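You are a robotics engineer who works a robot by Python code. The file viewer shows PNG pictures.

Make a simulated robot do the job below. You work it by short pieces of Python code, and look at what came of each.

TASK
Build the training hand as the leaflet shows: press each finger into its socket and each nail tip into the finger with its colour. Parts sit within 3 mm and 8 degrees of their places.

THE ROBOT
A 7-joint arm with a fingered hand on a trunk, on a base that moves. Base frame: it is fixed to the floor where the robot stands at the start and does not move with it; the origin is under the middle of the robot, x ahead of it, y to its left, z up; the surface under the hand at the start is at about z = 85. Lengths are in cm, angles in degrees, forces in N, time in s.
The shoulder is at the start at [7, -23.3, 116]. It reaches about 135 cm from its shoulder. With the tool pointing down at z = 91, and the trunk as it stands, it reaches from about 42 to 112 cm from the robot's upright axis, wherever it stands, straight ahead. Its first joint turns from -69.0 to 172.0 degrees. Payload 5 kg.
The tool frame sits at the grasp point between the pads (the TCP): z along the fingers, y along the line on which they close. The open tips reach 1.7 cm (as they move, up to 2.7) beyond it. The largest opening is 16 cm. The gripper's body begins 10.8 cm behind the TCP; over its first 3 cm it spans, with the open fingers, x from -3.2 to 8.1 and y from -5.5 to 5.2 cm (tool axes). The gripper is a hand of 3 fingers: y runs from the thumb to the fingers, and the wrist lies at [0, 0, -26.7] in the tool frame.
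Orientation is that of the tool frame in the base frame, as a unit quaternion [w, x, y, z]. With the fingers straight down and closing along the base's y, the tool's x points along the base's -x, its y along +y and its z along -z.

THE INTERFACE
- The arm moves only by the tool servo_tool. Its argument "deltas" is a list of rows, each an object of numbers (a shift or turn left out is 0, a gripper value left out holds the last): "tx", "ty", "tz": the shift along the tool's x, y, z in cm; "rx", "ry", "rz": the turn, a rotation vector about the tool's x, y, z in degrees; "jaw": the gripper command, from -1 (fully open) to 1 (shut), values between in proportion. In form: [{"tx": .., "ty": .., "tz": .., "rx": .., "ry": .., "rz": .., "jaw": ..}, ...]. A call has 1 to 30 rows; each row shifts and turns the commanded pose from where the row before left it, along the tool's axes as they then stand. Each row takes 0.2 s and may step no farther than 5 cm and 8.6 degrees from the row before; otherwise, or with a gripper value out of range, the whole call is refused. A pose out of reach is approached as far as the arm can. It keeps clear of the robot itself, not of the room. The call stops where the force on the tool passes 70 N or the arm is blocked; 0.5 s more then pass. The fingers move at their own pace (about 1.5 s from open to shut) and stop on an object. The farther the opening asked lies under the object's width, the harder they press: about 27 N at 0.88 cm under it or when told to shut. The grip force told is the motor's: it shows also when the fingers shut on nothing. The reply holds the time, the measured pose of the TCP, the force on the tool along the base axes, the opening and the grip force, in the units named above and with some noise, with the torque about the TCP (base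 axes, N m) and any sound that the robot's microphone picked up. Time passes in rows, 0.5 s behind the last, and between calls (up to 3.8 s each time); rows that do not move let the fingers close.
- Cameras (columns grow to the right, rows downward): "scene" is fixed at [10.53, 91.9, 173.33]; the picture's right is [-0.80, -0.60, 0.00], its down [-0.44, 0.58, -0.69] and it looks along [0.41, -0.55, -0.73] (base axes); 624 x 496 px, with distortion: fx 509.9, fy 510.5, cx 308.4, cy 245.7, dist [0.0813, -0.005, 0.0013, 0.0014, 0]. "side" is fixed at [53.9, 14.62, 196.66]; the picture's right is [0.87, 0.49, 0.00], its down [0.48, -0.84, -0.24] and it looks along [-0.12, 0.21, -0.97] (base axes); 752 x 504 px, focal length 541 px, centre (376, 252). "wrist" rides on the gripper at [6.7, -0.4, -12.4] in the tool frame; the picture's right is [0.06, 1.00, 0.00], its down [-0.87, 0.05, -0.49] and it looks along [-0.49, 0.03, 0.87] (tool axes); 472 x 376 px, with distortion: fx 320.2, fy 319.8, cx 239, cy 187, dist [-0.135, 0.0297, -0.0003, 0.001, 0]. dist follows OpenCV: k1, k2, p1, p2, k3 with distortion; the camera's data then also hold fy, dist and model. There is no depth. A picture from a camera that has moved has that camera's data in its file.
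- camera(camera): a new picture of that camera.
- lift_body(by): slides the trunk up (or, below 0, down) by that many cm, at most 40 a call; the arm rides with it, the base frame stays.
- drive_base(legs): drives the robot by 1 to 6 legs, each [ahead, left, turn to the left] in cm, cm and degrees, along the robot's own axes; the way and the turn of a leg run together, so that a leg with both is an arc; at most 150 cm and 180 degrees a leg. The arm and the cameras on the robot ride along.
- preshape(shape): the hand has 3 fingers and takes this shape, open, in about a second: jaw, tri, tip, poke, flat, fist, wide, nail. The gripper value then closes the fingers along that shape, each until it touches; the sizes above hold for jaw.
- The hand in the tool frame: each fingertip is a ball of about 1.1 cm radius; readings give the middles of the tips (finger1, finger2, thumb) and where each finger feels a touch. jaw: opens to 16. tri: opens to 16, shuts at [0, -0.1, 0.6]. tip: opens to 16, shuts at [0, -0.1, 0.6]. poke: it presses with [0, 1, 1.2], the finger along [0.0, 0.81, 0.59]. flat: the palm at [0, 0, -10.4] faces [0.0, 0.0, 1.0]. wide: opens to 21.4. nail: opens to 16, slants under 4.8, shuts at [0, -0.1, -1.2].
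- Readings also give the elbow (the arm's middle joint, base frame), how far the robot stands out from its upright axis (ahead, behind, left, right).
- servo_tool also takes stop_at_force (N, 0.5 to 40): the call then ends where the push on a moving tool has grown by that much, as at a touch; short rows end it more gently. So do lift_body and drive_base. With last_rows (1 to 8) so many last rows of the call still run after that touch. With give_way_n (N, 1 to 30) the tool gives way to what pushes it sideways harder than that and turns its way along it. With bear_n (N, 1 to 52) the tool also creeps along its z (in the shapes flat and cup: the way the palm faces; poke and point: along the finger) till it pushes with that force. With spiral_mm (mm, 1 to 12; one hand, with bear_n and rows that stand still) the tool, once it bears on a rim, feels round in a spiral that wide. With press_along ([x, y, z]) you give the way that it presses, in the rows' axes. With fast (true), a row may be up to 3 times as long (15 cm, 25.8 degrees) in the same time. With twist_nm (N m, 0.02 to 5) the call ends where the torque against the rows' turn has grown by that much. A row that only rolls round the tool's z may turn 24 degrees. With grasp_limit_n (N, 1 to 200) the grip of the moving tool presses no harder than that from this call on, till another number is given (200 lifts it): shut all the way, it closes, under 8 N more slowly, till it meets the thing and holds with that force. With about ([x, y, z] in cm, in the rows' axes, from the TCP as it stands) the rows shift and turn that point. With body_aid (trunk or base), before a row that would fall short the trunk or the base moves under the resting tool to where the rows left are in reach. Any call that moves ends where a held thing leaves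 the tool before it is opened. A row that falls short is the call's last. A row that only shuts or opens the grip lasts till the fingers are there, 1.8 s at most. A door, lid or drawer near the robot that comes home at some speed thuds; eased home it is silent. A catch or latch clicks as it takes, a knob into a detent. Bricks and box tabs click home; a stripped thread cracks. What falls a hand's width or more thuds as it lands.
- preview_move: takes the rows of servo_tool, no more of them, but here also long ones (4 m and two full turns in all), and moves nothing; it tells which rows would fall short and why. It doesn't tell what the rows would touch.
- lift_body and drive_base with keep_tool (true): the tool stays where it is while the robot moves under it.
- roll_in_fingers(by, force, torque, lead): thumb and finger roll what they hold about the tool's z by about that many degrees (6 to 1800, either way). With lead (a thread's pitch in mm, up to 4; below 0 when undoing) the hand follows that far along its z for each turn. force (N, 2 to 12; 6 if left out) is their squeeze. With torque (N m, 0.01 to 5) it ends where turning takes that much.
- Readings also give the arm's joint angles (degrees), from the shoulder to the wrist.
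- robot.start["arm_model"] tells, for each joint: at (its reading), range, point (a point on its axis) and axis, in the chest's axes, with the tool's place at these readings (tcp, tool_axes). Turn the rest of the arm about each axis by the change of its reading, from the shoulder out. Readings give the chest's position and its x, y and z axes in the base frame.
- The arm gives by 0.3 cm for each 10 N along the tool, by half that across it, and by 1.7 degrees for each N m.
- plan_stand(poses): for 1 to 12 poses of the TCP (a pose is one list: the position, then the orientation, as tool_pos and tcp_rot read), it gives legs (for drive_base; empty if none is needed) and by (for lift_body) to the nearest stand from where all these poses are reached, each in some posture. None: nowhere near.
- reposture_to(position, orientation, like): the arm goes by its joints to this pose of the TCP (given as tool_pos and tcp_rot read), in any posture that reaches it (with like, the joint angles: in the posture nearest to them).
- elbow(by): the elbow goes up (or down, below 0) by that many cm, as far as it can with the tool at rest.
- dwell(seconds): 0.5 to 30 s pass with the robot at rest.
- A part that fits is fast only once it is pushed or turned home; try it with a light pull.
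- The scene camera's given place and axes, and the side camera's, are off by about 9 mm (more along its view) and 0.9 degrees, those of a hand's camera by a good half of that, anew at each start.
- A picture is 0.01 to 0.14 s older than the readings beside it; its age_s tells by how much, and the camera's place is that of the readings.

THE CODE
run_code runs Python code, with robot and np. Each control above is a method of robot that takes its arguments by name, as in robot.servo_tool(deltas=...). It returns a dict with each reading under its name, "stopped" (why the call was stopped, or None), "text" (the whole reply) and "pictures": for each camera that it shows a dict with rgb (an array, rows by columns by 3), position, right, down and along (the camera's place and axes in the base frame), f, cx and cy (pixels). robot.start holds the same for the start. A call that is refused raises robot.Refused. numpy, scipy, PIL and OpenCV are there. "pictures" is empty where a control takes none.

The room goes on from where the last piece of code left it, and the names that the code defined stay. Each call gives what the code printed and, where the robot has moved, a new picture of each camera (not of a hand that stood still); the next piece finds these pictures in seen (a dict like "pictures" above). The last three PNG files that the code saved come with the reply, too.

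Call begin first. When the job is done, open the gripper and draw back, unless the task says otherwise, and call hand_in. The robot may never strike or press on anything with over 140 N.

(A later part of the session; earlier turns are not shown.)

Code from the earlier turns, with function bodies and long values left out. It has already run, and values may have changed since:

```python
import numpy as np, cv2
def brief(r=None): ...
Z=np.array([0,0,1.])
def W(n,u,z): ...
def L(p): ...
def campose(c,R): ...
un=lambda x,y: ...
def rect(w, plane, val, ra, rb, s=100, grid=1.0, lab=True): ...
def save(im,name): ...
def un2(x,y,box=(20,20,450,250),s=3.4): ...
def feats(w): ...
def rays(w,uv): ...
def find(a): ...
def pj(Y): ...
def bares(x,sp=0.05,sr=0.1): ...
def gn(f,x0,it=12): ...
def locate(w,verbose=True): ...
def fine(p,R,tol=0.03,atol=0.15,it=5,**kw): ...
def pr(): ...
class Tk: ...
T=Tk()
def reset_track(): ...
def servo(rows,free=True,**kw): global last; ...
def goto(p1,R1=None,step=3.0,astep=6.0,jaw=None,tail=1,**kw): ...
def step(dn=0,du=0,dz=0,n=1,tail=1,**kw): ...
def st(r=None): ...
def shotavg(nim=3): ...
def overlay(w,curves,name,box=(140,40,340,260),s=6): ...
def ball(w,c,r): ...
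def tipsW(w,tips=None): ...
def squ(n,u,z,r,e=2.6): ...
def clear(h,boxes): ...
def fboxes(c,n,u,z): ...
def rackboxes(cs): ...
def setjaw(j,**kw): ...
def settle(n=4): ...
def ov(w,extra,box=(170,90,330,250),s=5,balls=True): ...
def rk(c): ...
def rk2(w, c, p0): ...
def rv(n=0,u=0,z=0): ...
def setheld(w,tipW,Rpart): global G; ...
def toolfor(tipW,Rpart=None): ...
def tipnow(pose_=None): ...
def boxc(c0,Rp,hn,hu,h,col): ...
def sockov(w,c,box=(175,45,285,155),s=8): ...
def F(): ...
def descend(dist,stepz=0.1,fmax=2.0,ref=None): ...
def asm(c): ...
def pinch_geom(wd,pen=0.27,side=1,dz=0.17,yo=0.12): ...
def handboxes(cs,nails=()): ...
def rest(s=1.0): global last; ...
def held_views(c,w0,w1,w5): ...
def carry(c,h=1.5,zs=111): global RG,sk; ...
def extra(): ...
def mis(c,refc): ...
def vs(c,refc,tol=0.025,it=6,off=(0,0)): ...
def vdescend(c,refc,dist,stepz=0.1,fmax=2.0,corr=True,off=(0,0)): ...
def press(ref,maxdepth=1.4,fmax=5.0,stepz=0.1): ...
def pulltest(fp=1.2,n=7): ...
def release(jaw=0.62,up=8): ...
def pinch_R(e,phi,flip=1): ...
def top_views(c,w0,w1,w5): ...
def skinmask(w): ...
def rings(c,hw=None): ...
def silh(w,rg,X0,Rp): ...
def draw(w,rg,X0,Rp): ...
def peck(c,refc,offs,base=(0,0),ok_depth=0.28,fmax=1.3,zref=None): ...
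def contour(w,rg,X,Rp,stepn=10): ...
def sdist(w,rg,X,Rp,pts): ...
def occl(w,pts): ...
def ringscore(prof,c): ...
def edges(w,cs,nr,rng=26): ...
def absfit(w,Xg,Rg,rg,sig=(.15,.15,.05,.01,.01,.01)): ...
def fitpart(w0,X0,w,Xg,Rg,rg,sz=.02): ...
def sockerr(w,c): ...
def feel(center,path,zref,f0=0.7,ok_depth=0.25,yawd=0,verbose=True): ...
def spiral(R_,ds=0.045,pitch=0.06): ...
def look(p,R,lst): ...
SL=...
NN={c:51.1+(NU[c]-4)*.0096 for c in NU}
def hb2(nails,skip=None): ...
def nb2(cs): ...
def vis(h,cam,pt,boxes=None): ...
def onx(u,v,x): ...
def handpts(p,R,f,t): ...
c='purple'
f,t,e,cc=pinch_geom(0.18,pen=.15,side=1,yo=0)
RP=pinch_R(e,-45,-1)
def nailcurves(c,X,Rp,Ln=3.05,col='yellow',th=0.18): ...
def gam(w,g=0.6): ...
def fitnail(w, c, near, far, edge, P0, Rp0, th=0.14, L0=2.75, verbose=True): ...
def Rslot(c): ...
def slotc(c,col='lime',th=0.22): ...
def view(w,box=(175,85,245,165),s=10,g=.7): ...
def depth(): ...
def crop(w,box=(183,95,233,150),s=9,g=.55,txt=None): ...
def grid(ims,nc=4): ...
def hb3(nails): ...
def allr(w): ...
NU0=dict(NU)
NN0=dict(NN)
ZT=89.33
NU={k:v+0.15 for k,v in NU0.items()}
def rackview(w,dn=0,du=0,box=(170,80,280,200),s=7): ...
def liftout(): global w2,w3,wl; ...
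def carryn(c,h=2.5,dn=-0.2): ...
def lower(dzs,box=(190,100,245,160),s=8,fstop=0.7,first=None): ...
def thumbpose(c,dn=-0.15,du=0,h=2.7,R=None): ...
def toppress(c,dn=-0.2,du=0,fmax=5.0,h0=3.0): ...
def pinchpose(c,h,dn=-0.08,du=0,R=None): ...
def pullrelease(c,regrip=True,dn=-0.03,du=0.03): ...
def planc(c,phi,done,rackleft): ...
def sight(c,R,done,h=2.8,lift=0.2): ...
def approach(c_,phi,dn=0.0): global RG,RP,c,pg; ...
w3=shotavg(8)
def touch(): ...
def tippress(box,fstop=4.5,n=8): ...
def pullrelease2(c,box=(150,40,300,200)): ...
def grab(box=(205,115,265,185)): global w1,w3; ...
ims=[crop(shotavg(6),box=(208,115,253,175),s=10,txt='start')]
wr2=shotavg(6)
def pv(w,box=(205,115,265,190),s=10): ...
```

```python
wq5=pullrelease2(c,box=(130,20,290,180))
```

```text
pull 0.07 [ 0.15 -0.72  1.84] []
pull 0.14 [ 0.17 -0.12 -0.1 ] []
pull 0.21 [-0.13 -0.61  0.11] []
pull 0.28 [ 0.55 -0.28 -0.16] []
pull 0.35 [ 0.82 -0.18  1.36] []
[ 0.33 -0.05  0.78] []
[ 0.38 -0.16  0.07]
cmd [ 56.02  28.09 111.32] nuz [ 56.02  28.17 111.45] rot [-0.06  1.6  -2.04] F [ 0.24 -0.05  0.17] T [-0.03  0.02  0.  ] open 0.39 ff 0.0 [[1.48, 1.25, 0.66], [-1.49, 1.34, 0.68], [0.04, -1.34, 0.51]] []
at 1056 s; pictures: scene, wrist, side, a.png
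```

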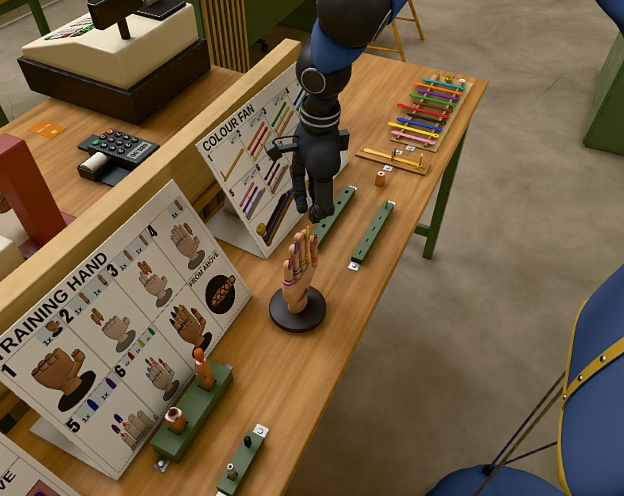

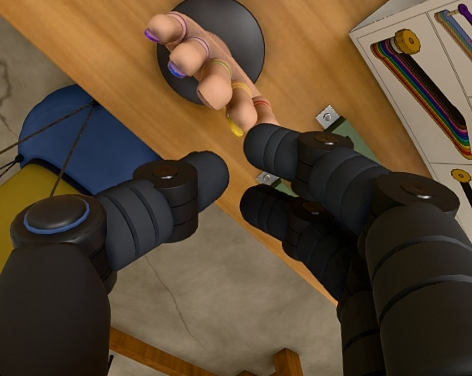

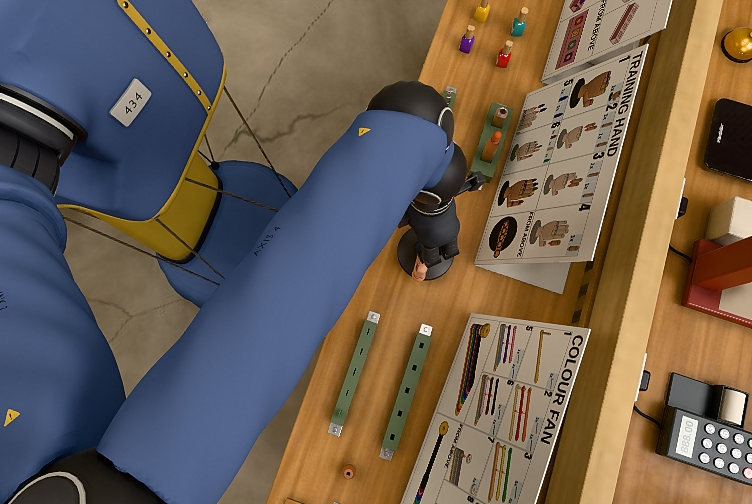

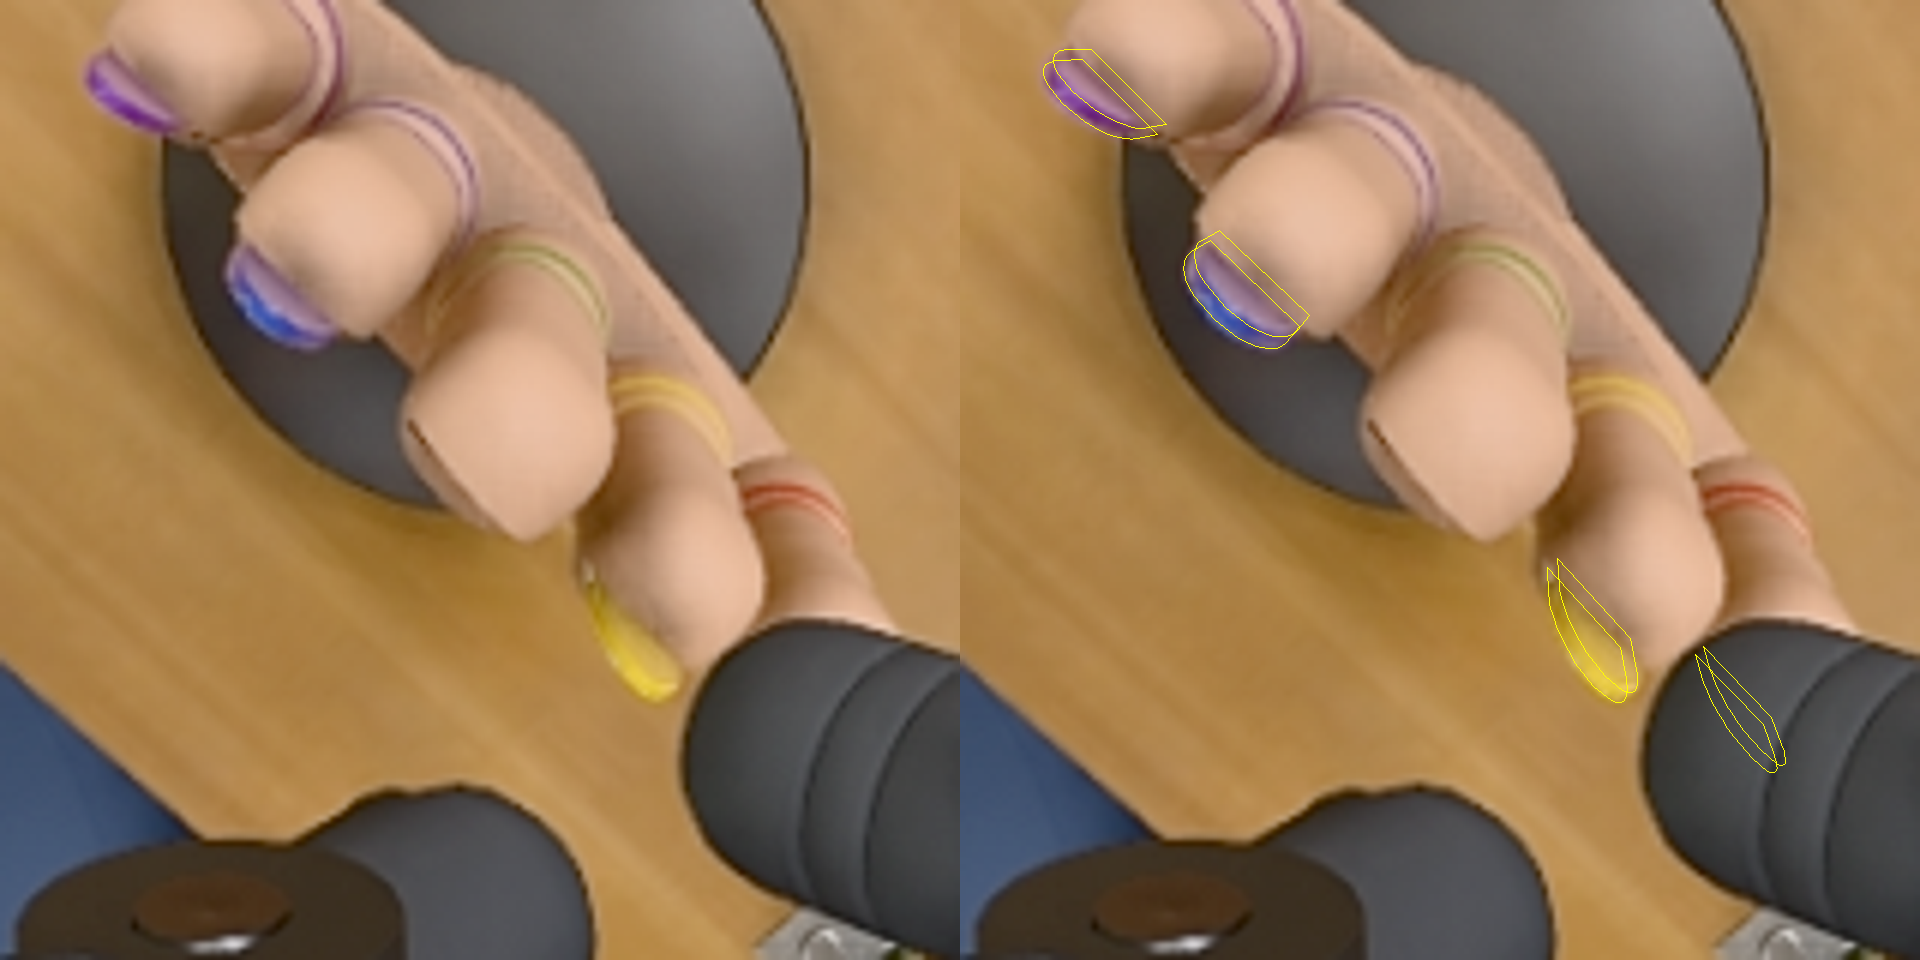

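```python
DONE=['purple','blue','red','yellow']; LEFT=['green']
NU['green']=NU0['green']+0.08; NN['green']=NN0['green']
if approach('green',-30):
    wa=shotavg(5); save(rackview(wa,box=(170,80,280,200)),'a.png')
```

```text
(0.65, 'th', 'rack', np.float64(0.0))
every row is in reach
cmd [50.4  -4.44 90.86] nuz [50.44 -4.38 90.83] rot [0.07 0.2  0.02] F [-0.4   0.19 -0.13] T [0.01 0.01 0.02] open 1.07 ff 0.1 [[1.6, 1.71, 0.54], [-1.5, 1.56, 0.74], [-0.04, -1.79, 0.52]] []
t 1066.3 pos [50.35  5.32 90.83] yaw/pitch/roll [-126.66   18.11   24.6 ] F [-0.8, -0.2, -0.4] T [0.01, 0.01, 0.02] open 1.07 ff 0.1 J [120.6, 31.7, -146.8, 130.1, -74.0, -9.0, -139.1]
at 1066 s; pictures: scene, wrist, side, a.png
```

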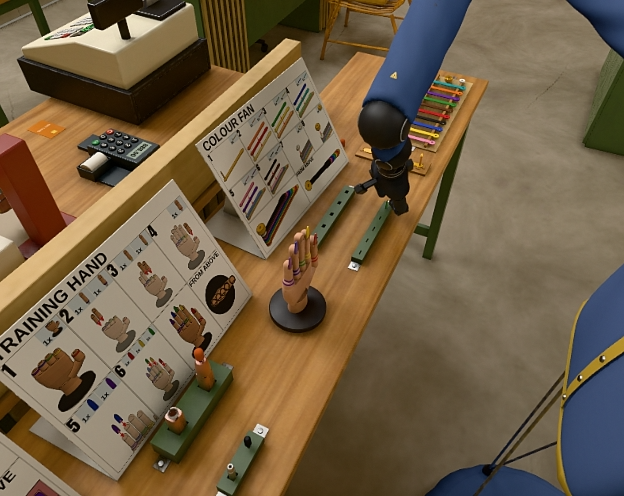

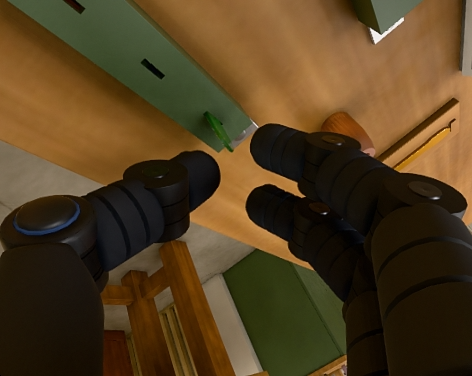

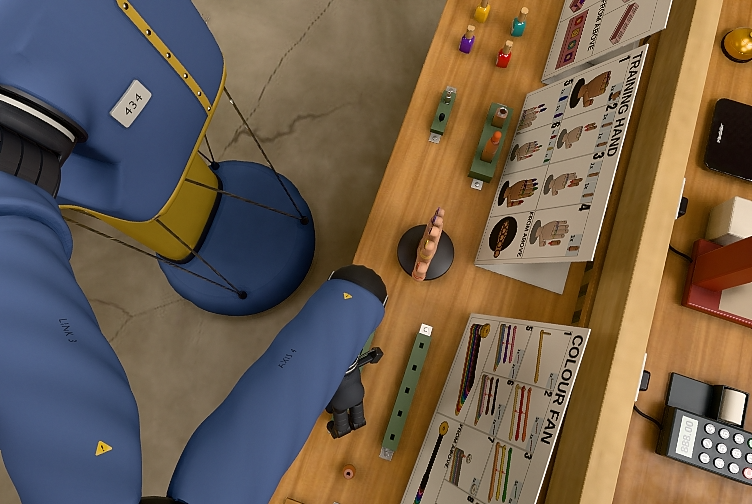

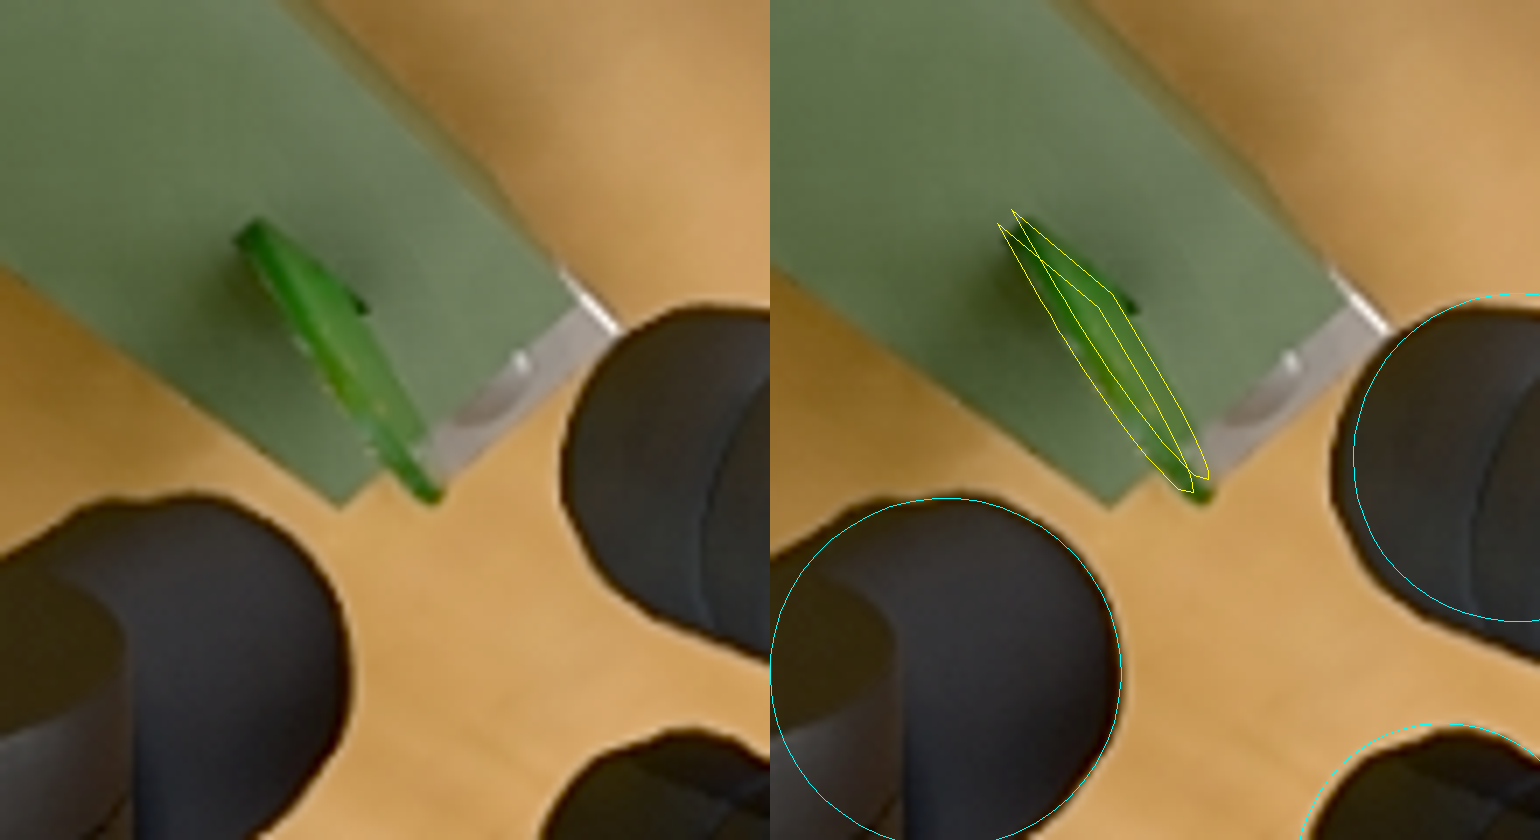

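```python
NU['green']-=0.15
pg=W(NN[c],NU[c],ZT-0.33)-RP@cc
settle(4); goto(pg+0.5*Z,RP,step=.35); goto(pg,RP,step=.25); rest(1); st()
w0=shotavg(5); save(rackview(w0,box=(175,95,285,205)),'a.png')
```

```text
cmd [50.39 -4.59 89.67] nuz [50.31 -4.57 89.7 ] rot [-0.17  0.14  0.09] F [ 0.19 -0.32  0.23] T [-0.02  0.    0.  ] open 1.07 ff 0.0 [[1.6, 1.71, 0.54], [-1.5, 1.56, 0.74], [-0.04, -1.79, 0.52]] []
at 1071 s; pictures: scene, wrist, side, a.png
```

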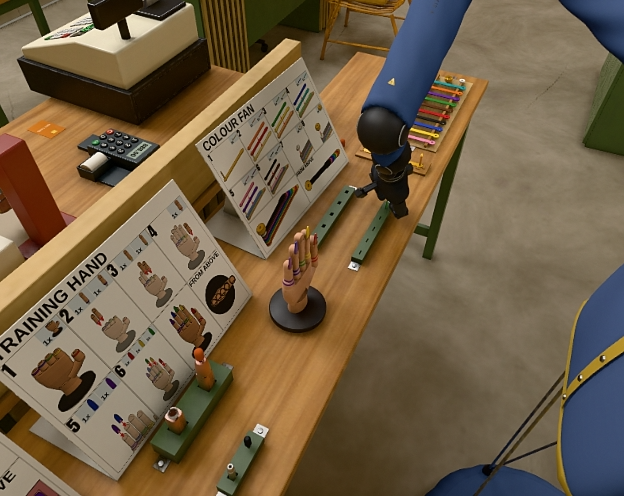

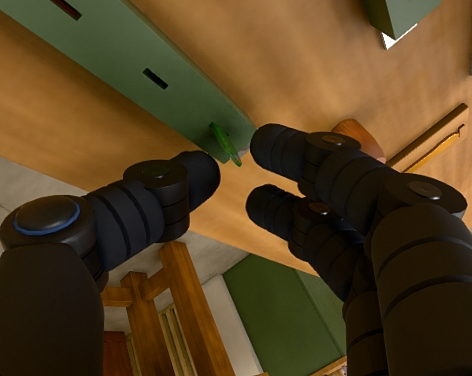

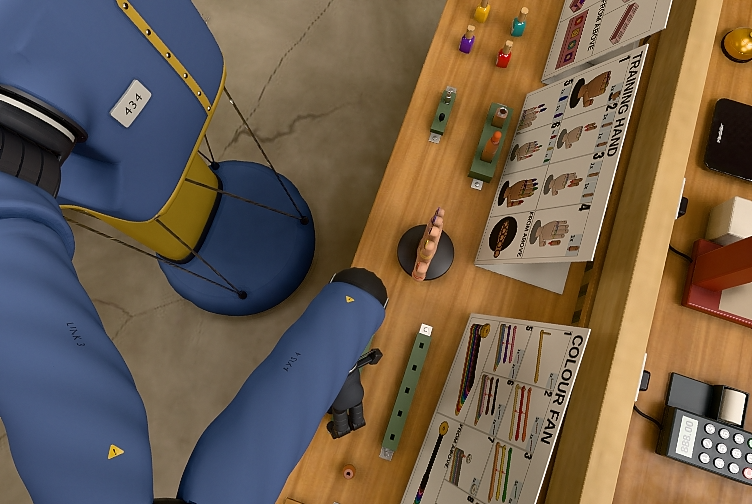

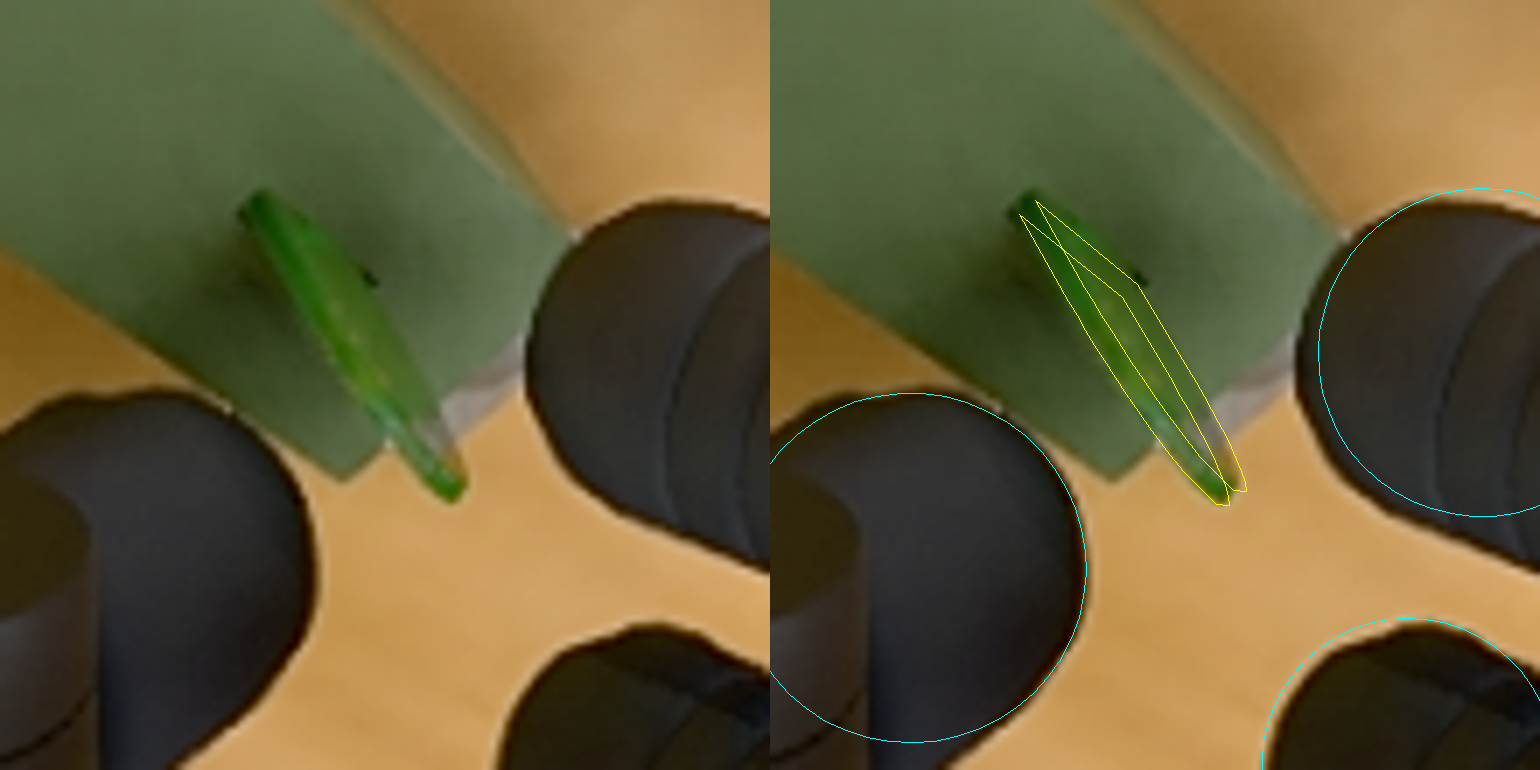

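```python
NU['green']+=0.04
grab(box=(195,100,255,180))
```

```text
cmd [50.39 -4.59 89.67] nuz [50.31 -4.57 89.7 ] rot [-0.17  0.14  0.09] F [0.2  0.09 0.09] T [ 0.02 -0.02  0.01] open 0.02 ff 4.3 [[1.52, 0.72, 0.62], [-1.55, 0.6, 0.56], [0.04, -0.78, 0.34]] ['touch: [[0.88, -0.01, 0.53], -, [0.31, -0.1, 0.49]]']
[]
[-0.03 -0.37 -0.04] 4.4 []
[-0.18  0.15  0.18] 3.7 []
[ 0.09  0.09 -0.14] 3.6 []
cmd [50.37 -4.61 95.35] nuz [50.28 -4.71 95.38] rot [-0.17  0.14  0.09] F [ 0.03  0.01 -0.06] T [-0.01  0.   -0.01] open 0.02 ff 3.9 [[1.52, 0.72, 0.62], [-1.55, 0.6, 0.56], [0.04, -0.78, 0.34]] ['touch: [[0.8, 0.04, 0.4], -, [0.33, -0.12, 0.56]]']
at 1083 s; pictures: scene, wrist, side, a.png
```

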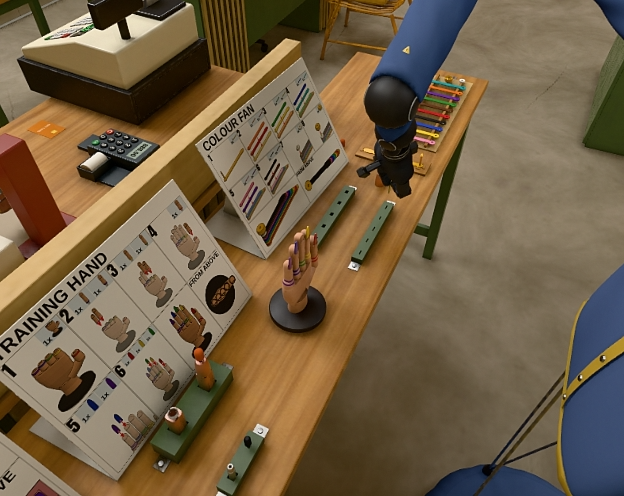

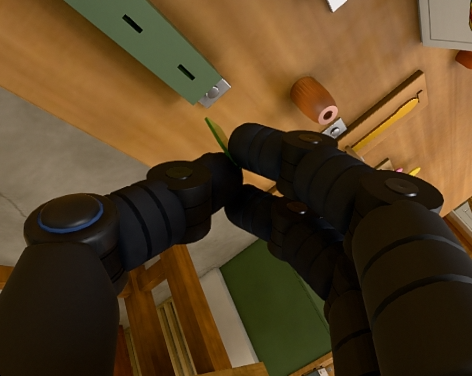

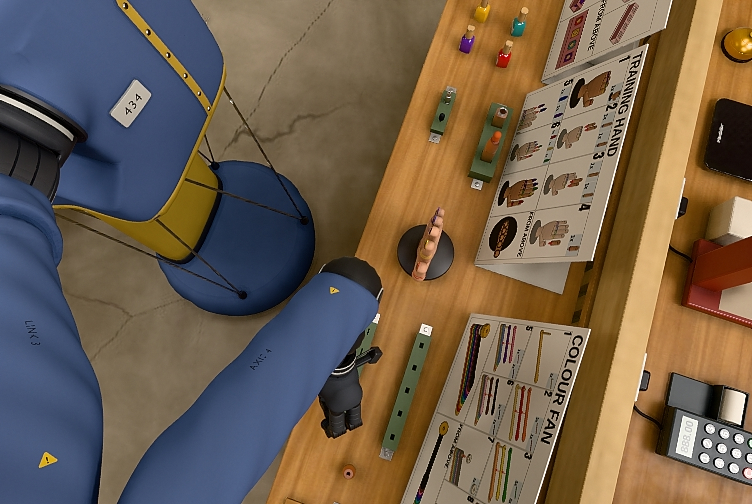

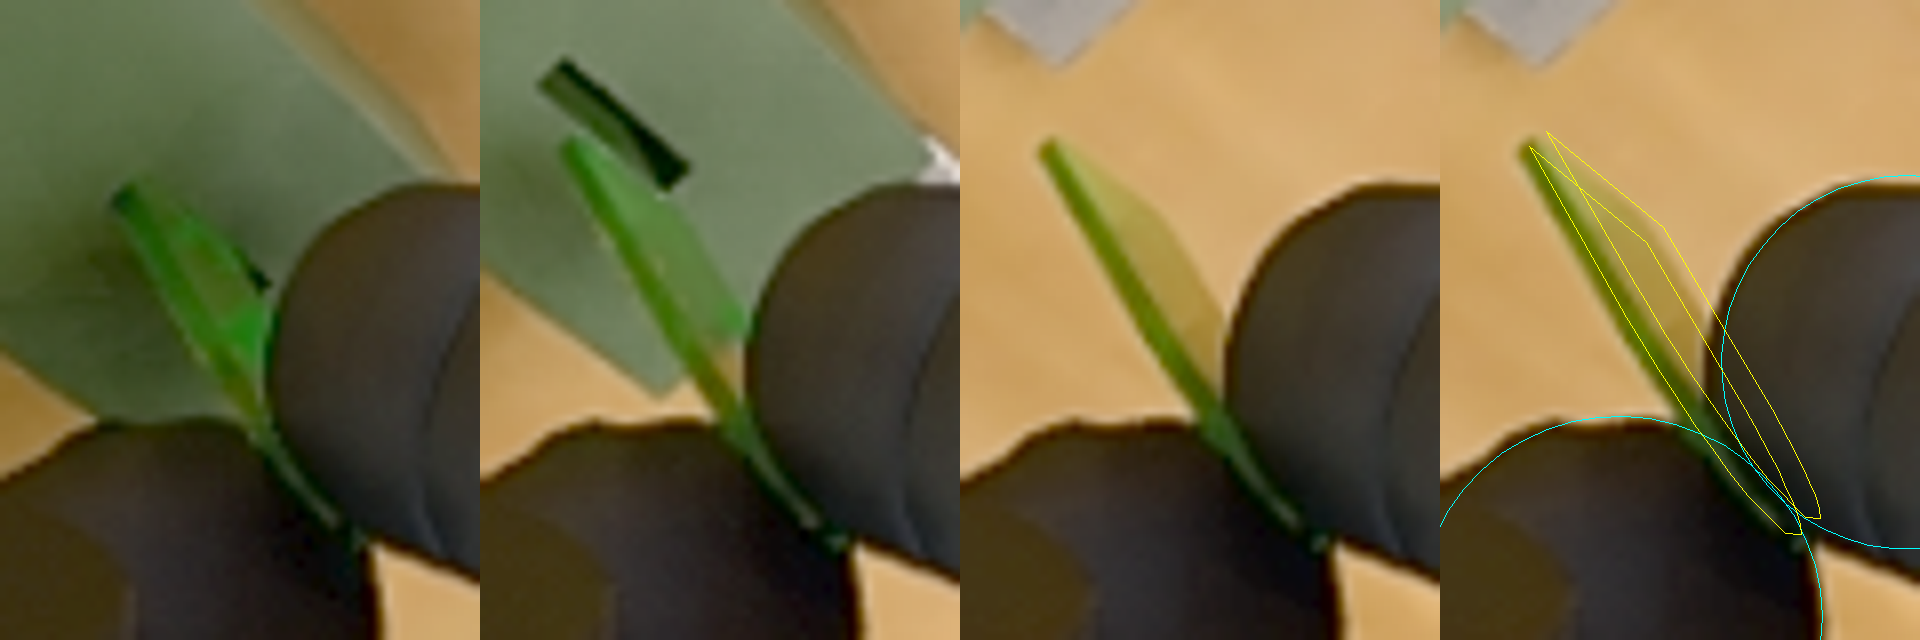

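```python
Xn,Rn=tipnow(w3['tool']); setheld(w3,Xn+W(-0.08,0.03,0),Rn)
carryn(c,h=1.9); settle(4); rest(.8); st(); brief()
wA=shotavg(6); save(view(wA,box=(175,80,255,170)),'a.png')
```

```text
1.5 [(1.94, 'f1', 'green_up'), (2.05, 'th', 'green_up'), (2.14, 'th', 'blue_tip')]
0 [(0.44, 'f1', 'green_up'), (0.74, 'th', 'green_up'), (1.15, 'th', 'blue_tip')]
-0.3 [(0.14, 'f1', 'green_up'), (0.52, 'th', 'green_up'), (1.01, 'th', 'blue_tip')]
-0.55 [(-0.11, 'f1', 'green_up'), (0.36, 'th', 'green_up'), (0.91, 'th', 'blue_tip')]
every row is in reach (4.21, 'th', 'blue_tip')
cmd [ 56.05  30.63 110.8 ] nuz [ 56.16  30.74 110.85] rot [ 0.12 -0.05 -3.57] F [-0.14  0.04  0.03] T [ 0.    0.   -0.01] open 0.02 ff 4.3 [[1.5, 0.59, 0.59], [-1.55, 0.6, 0.56], [0.04, -0.78, 0.34]] ['touch: [[0.91, 0.08, 0.45], -, [0.25, -0.08, 0.48]]']
cmd [ 56.06  30.63 110.83] nuz [ 56.06  30.7  110.83] rot [ 0.28  0.1  -3.71] F [ 0.32  0.21 -0.12] T [-0.02  0.   -0.02] open 0.02 ff 3.5 [[1.5, 0.59, 0.59], [-1.55, 0.6, 0.56], [0.04, -0.78, 0.34]] ['touch: [[0.97, -0.03, 0.56], -, [0.25, -0.1, 0.52]]']
t 1097.8 pos [ 49.17  40.83 110.83] yaw/pitch/roll [-130.36   17.9    24.5 ] F [-0.3, 0.1, 0.5] T [-0.02, 0.0, -0.02] open 0.02 ff 3.5 J [136.0, -1.9, -130.3, 113.5, -70.5, 32.8, -128.3]
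at 1098 s; pictures: scene, wrist, side, a.png
```

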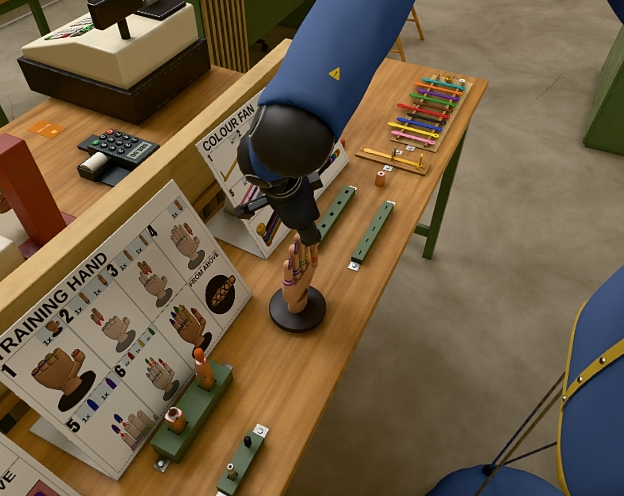

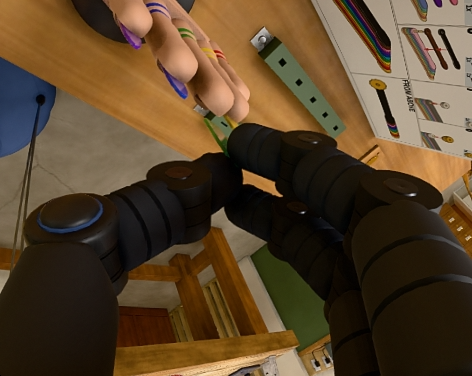

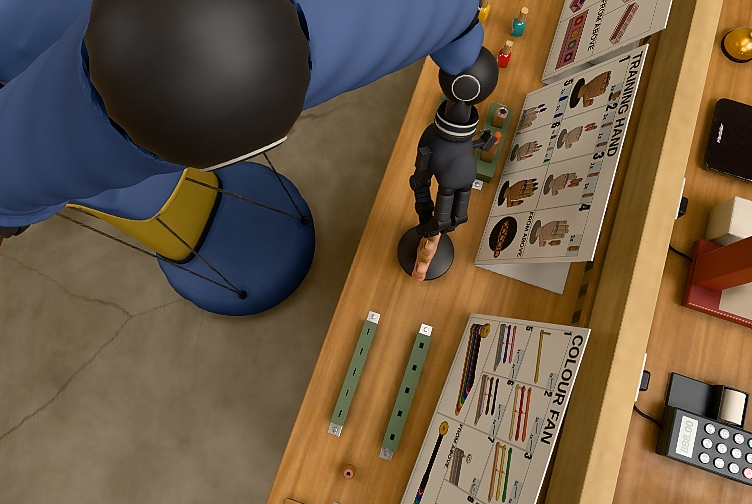

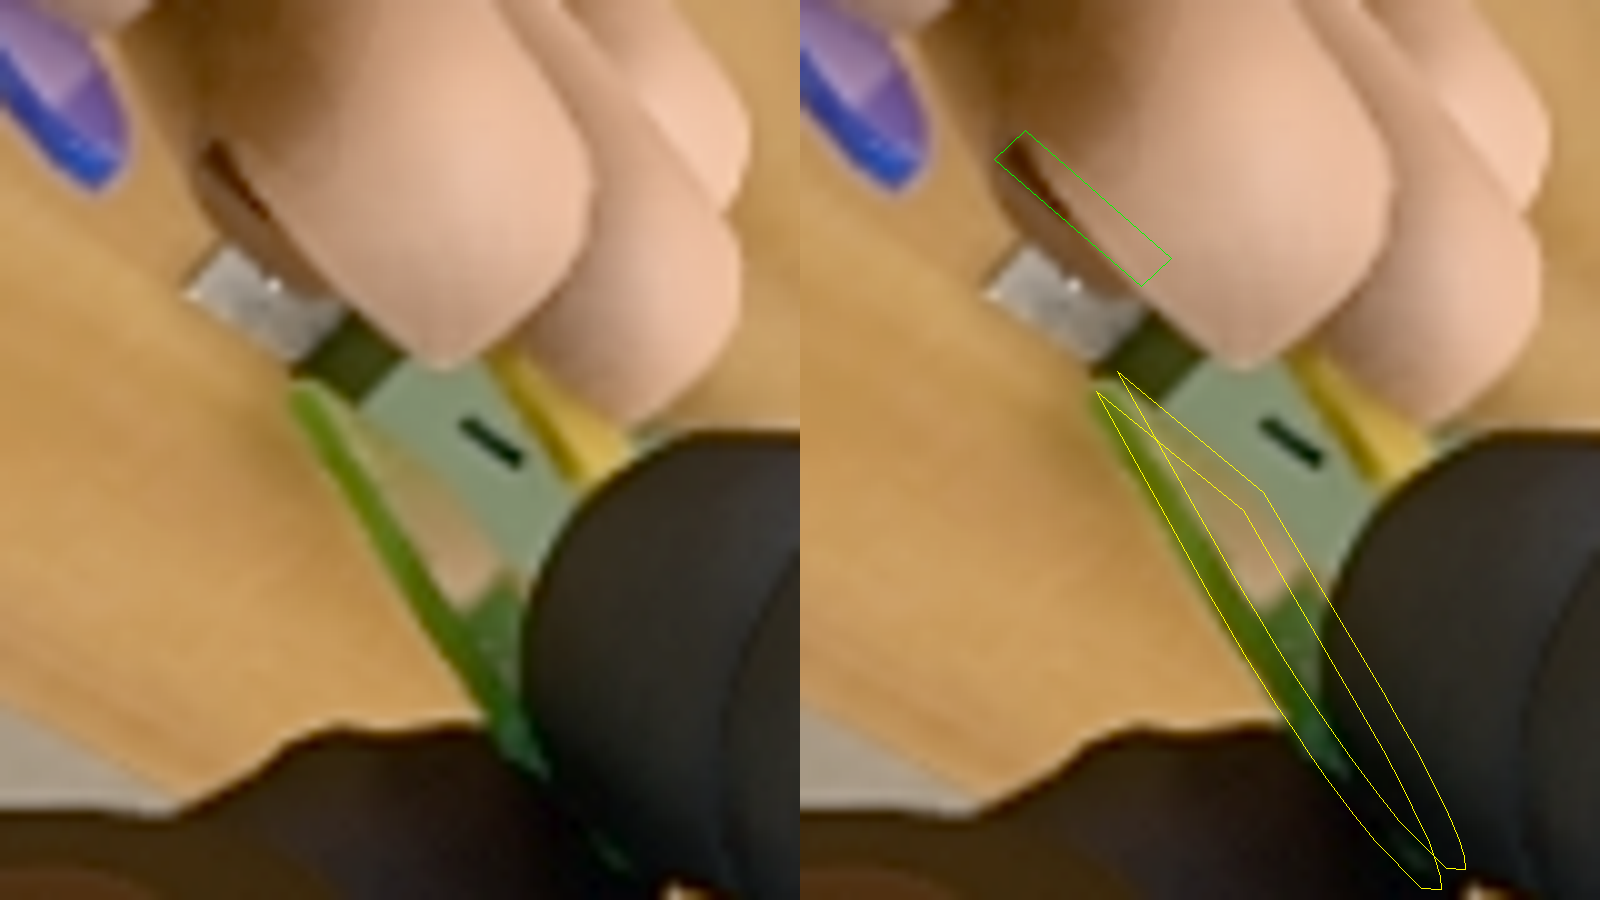

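```python
goto(*toolfor(W(*SL[c])+W(-0.12,0.0,1.0),Rslot(c)),step=0.3,stop_at_force=2,tail=3); print(F())
goto(*toolfor(W(*SL[c])+W(0.02,0.0,0.45),Rslot(c)),step=0.2,stop_at_force=2); rest(.7); st(); wC=shotavg(8)
save(view(wC,box=(185,95,245,165),s=13),'b.png')
```

```text
[ 0.15 -0.2  -0.12]
cmd [ 56.23  30.62 109.34] nuz [ 56.1   30.62 109.3 ] rot [ 0.28  0.1  -3.71] F [-0.05  0.43  0.23] T [-0.01  0.    0.01] open 0.02 ff 4.5 [[1.52, 0.6, 0.59], [-1.55, 0.6, 0.56], [0.04, -0.78, 0.34]] ['touch: [[0.95, 0.12, 0.57], -, [0.3, -0.04, 0.44]]']
at 1101 s; pictures: scene, wrist, side, b.png
```

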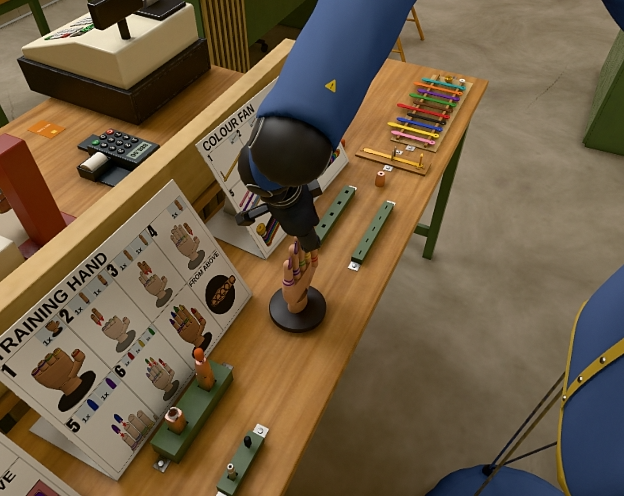

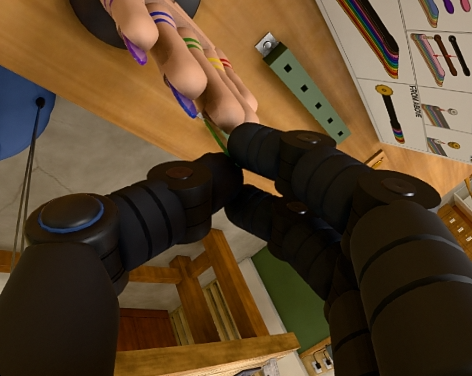

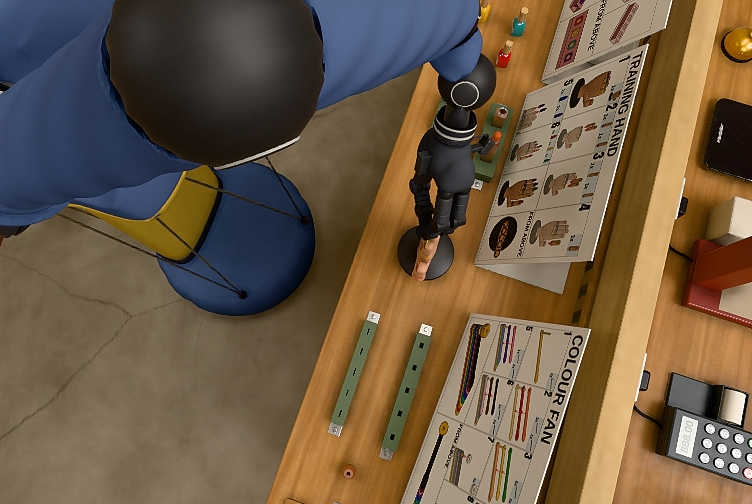

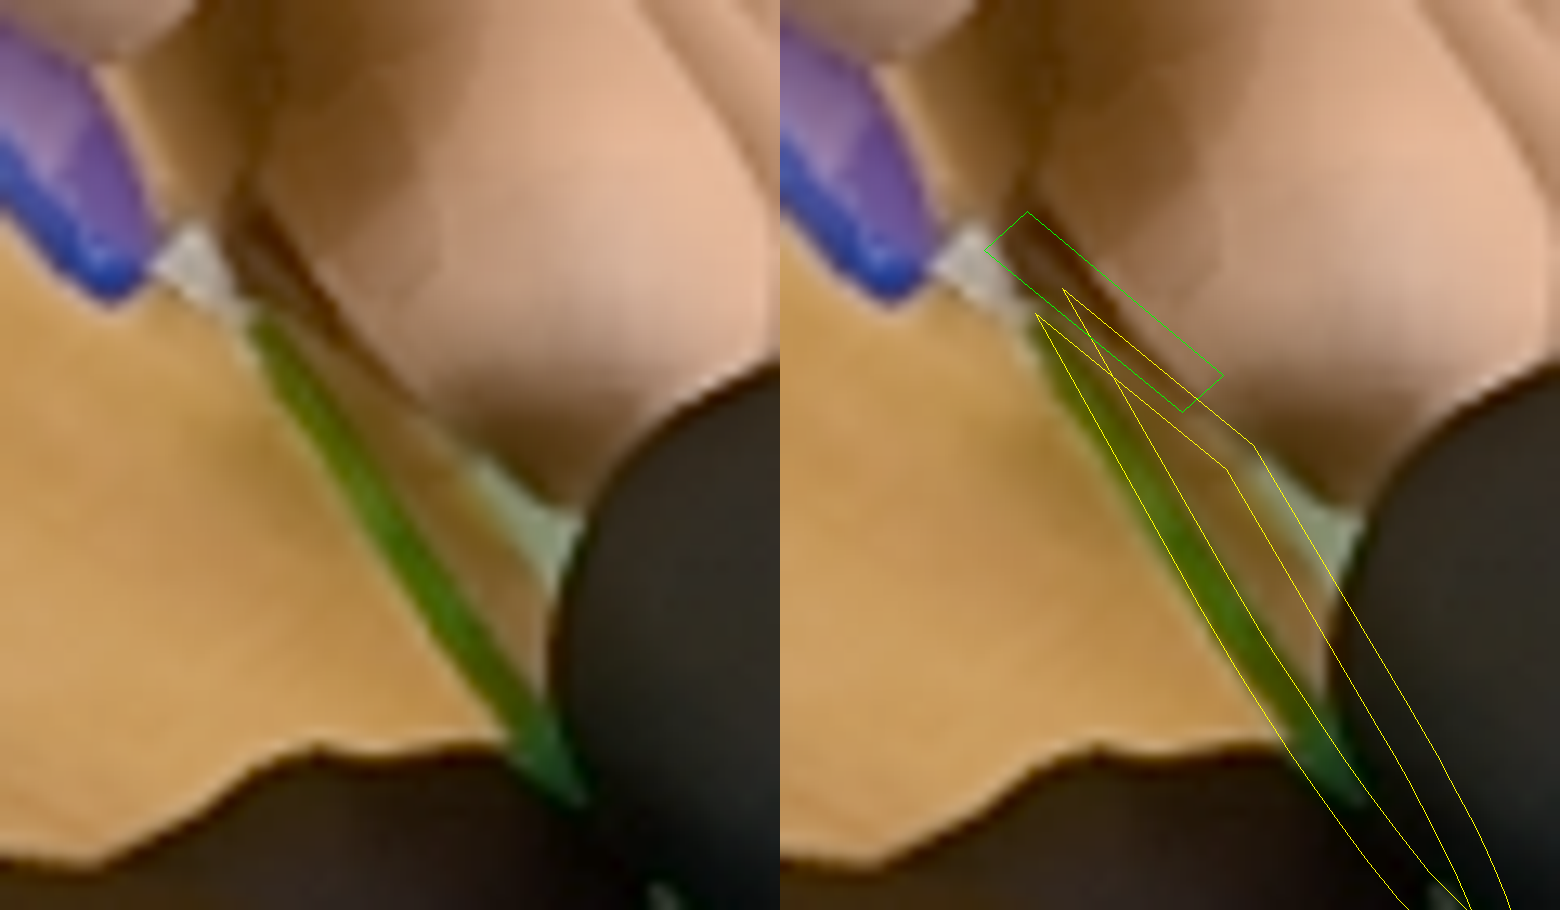

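```python
step(dn=0.15,du=-0.02,dz=-0.08,tail=3,free=False); rest(.7); st(); wC=shotavg(8)
save(view(wC,box=(185,95,245,165),s=13),'b.png')
```

```text
cmd [ 56.38  30.6  109.26] nuz [ 56.23  30.59 109.22] rot [ 0.28  0.1  -3.71] F [ 0.14  0.02 -0.05] T [ 0.01 -0.01 -0.05] open 0.02 ff 3.6 [[1.52, 0.6, 0.59], [-1.55, 0.6, 0.56], [0.04, -0.78, 0.34]] ['touch: [[0.89, 0.03, 0.61], -, [0.32, -0.11, 0.57]]']
at 1103 s; pictures: scene, wrist, side, b.png
```

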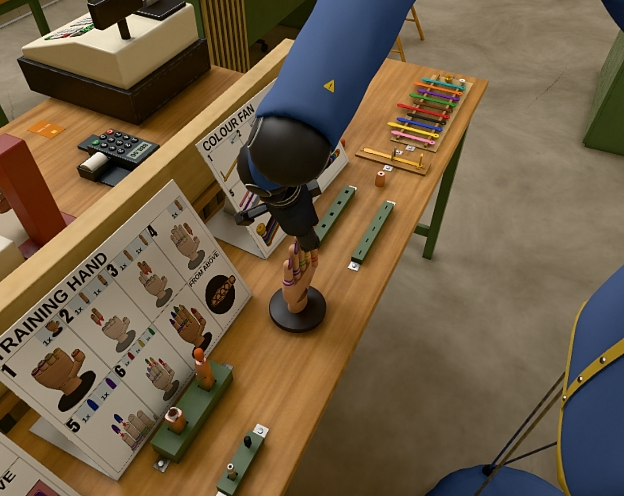

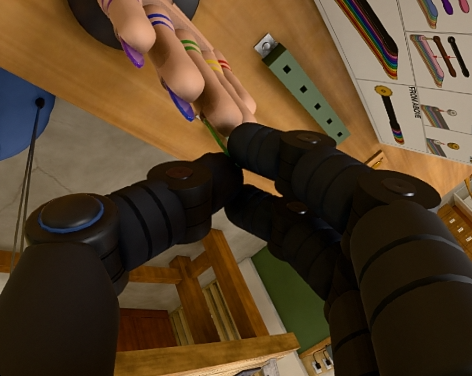

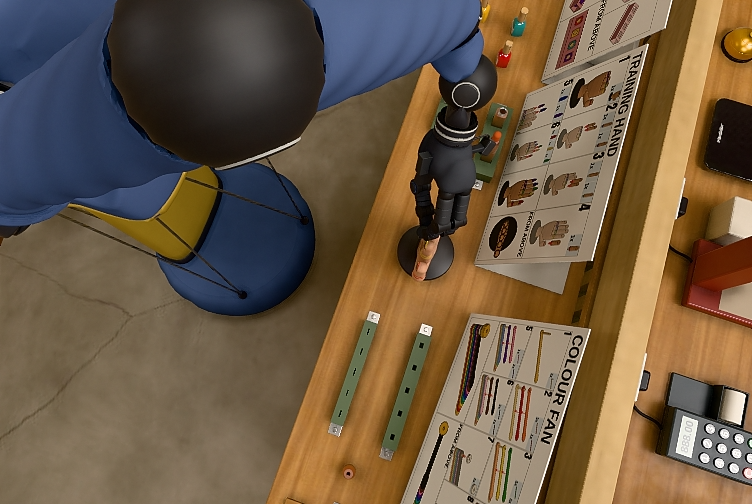

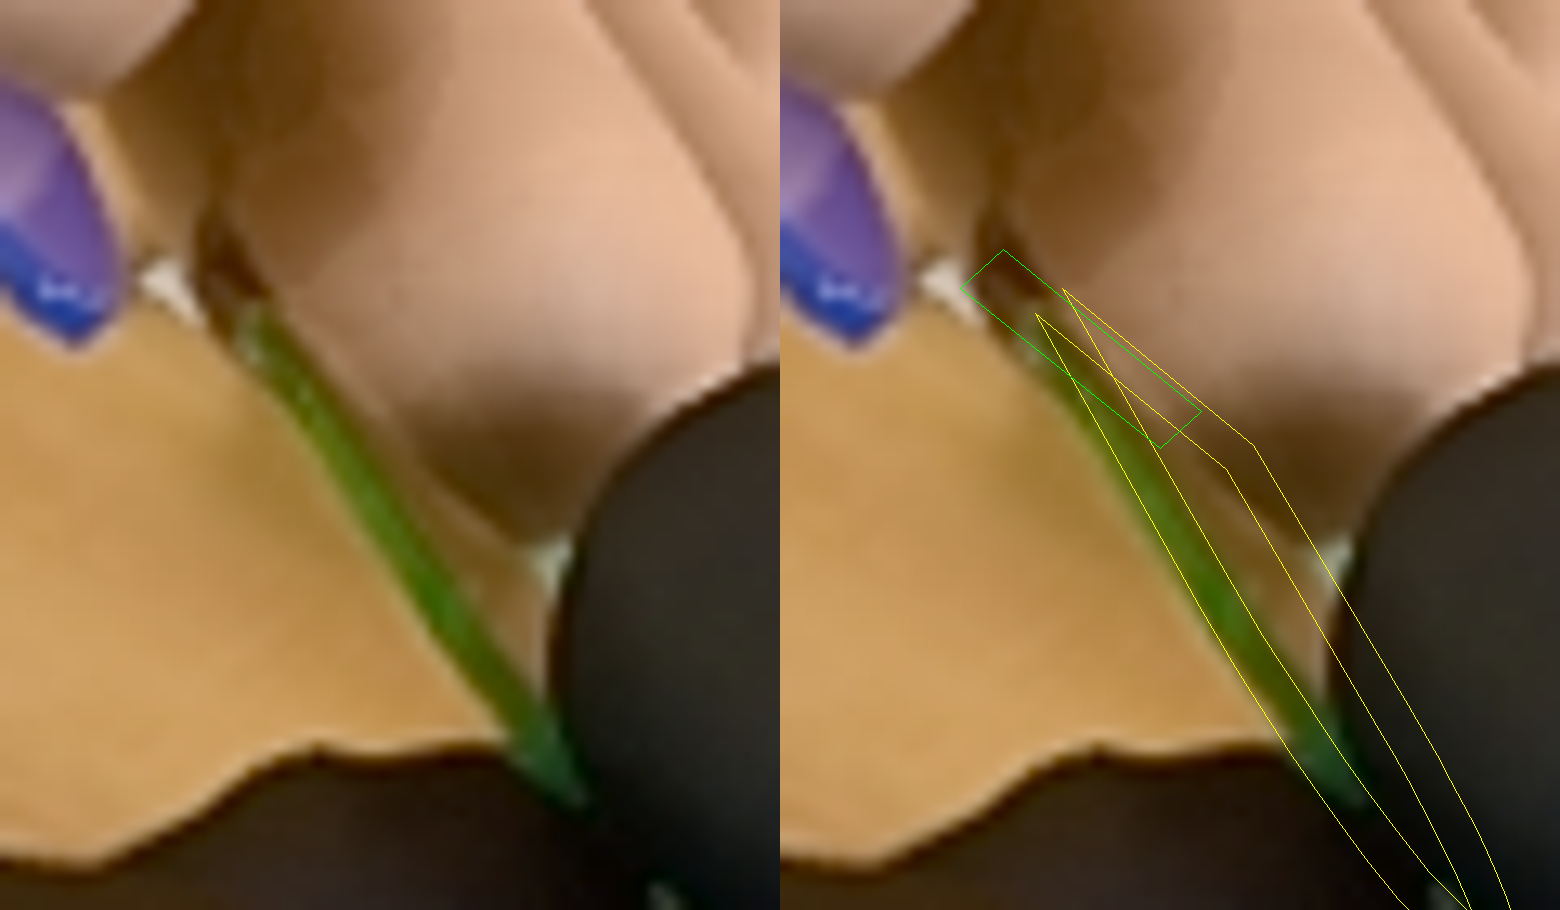

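```python
w=lower((0.14,0.1,0.09,0.08,0.08,0.08,0.07),box=(188,100,243,160),s=8,first=wC)
```

```text
-0.23 [0.2  0.21 0.34] ['touch: [[0.95, 0.12, 0.66], -, [0.23, -0.06, 0.49]]'] []
-0.13 [ 0.2   0.05 -0.09] ['touch: [[0.93, 0.09, 0.63], -, [0.24, -0.12, 0.49]]'] []
-0.04 [-0.3  -0.02 -0.37] ['touch: [[0.93, 0.19, 0.56], -, [0.27, -0.03, 0.44]]'] []
0.04 [ 0.05  0.   -0.2 ] ['touch: [[0.97, -0.04, 0.48], -, [0.25, -0.09, 0.51]]'] []
0.12 [ 0.06  0.07 -0.09] ['touch: [[0.89, -0.03, 0.45], -, [0.37, -0.1, 0.52]]'] []
0.20 [0.05 0.09 0.28] ['touch: [[0.86, 0.05, 0.55], -, [0.45, -0.08, 0.52]]'] []
0.27 [ 0.05 -0.21  0.07] ['touch: [[0.9, -0.01, 0.53], -, [0.36, -0.1, 0.49]]'] []
at 1111 s; pictures: scene, wrist, side, a.png
```

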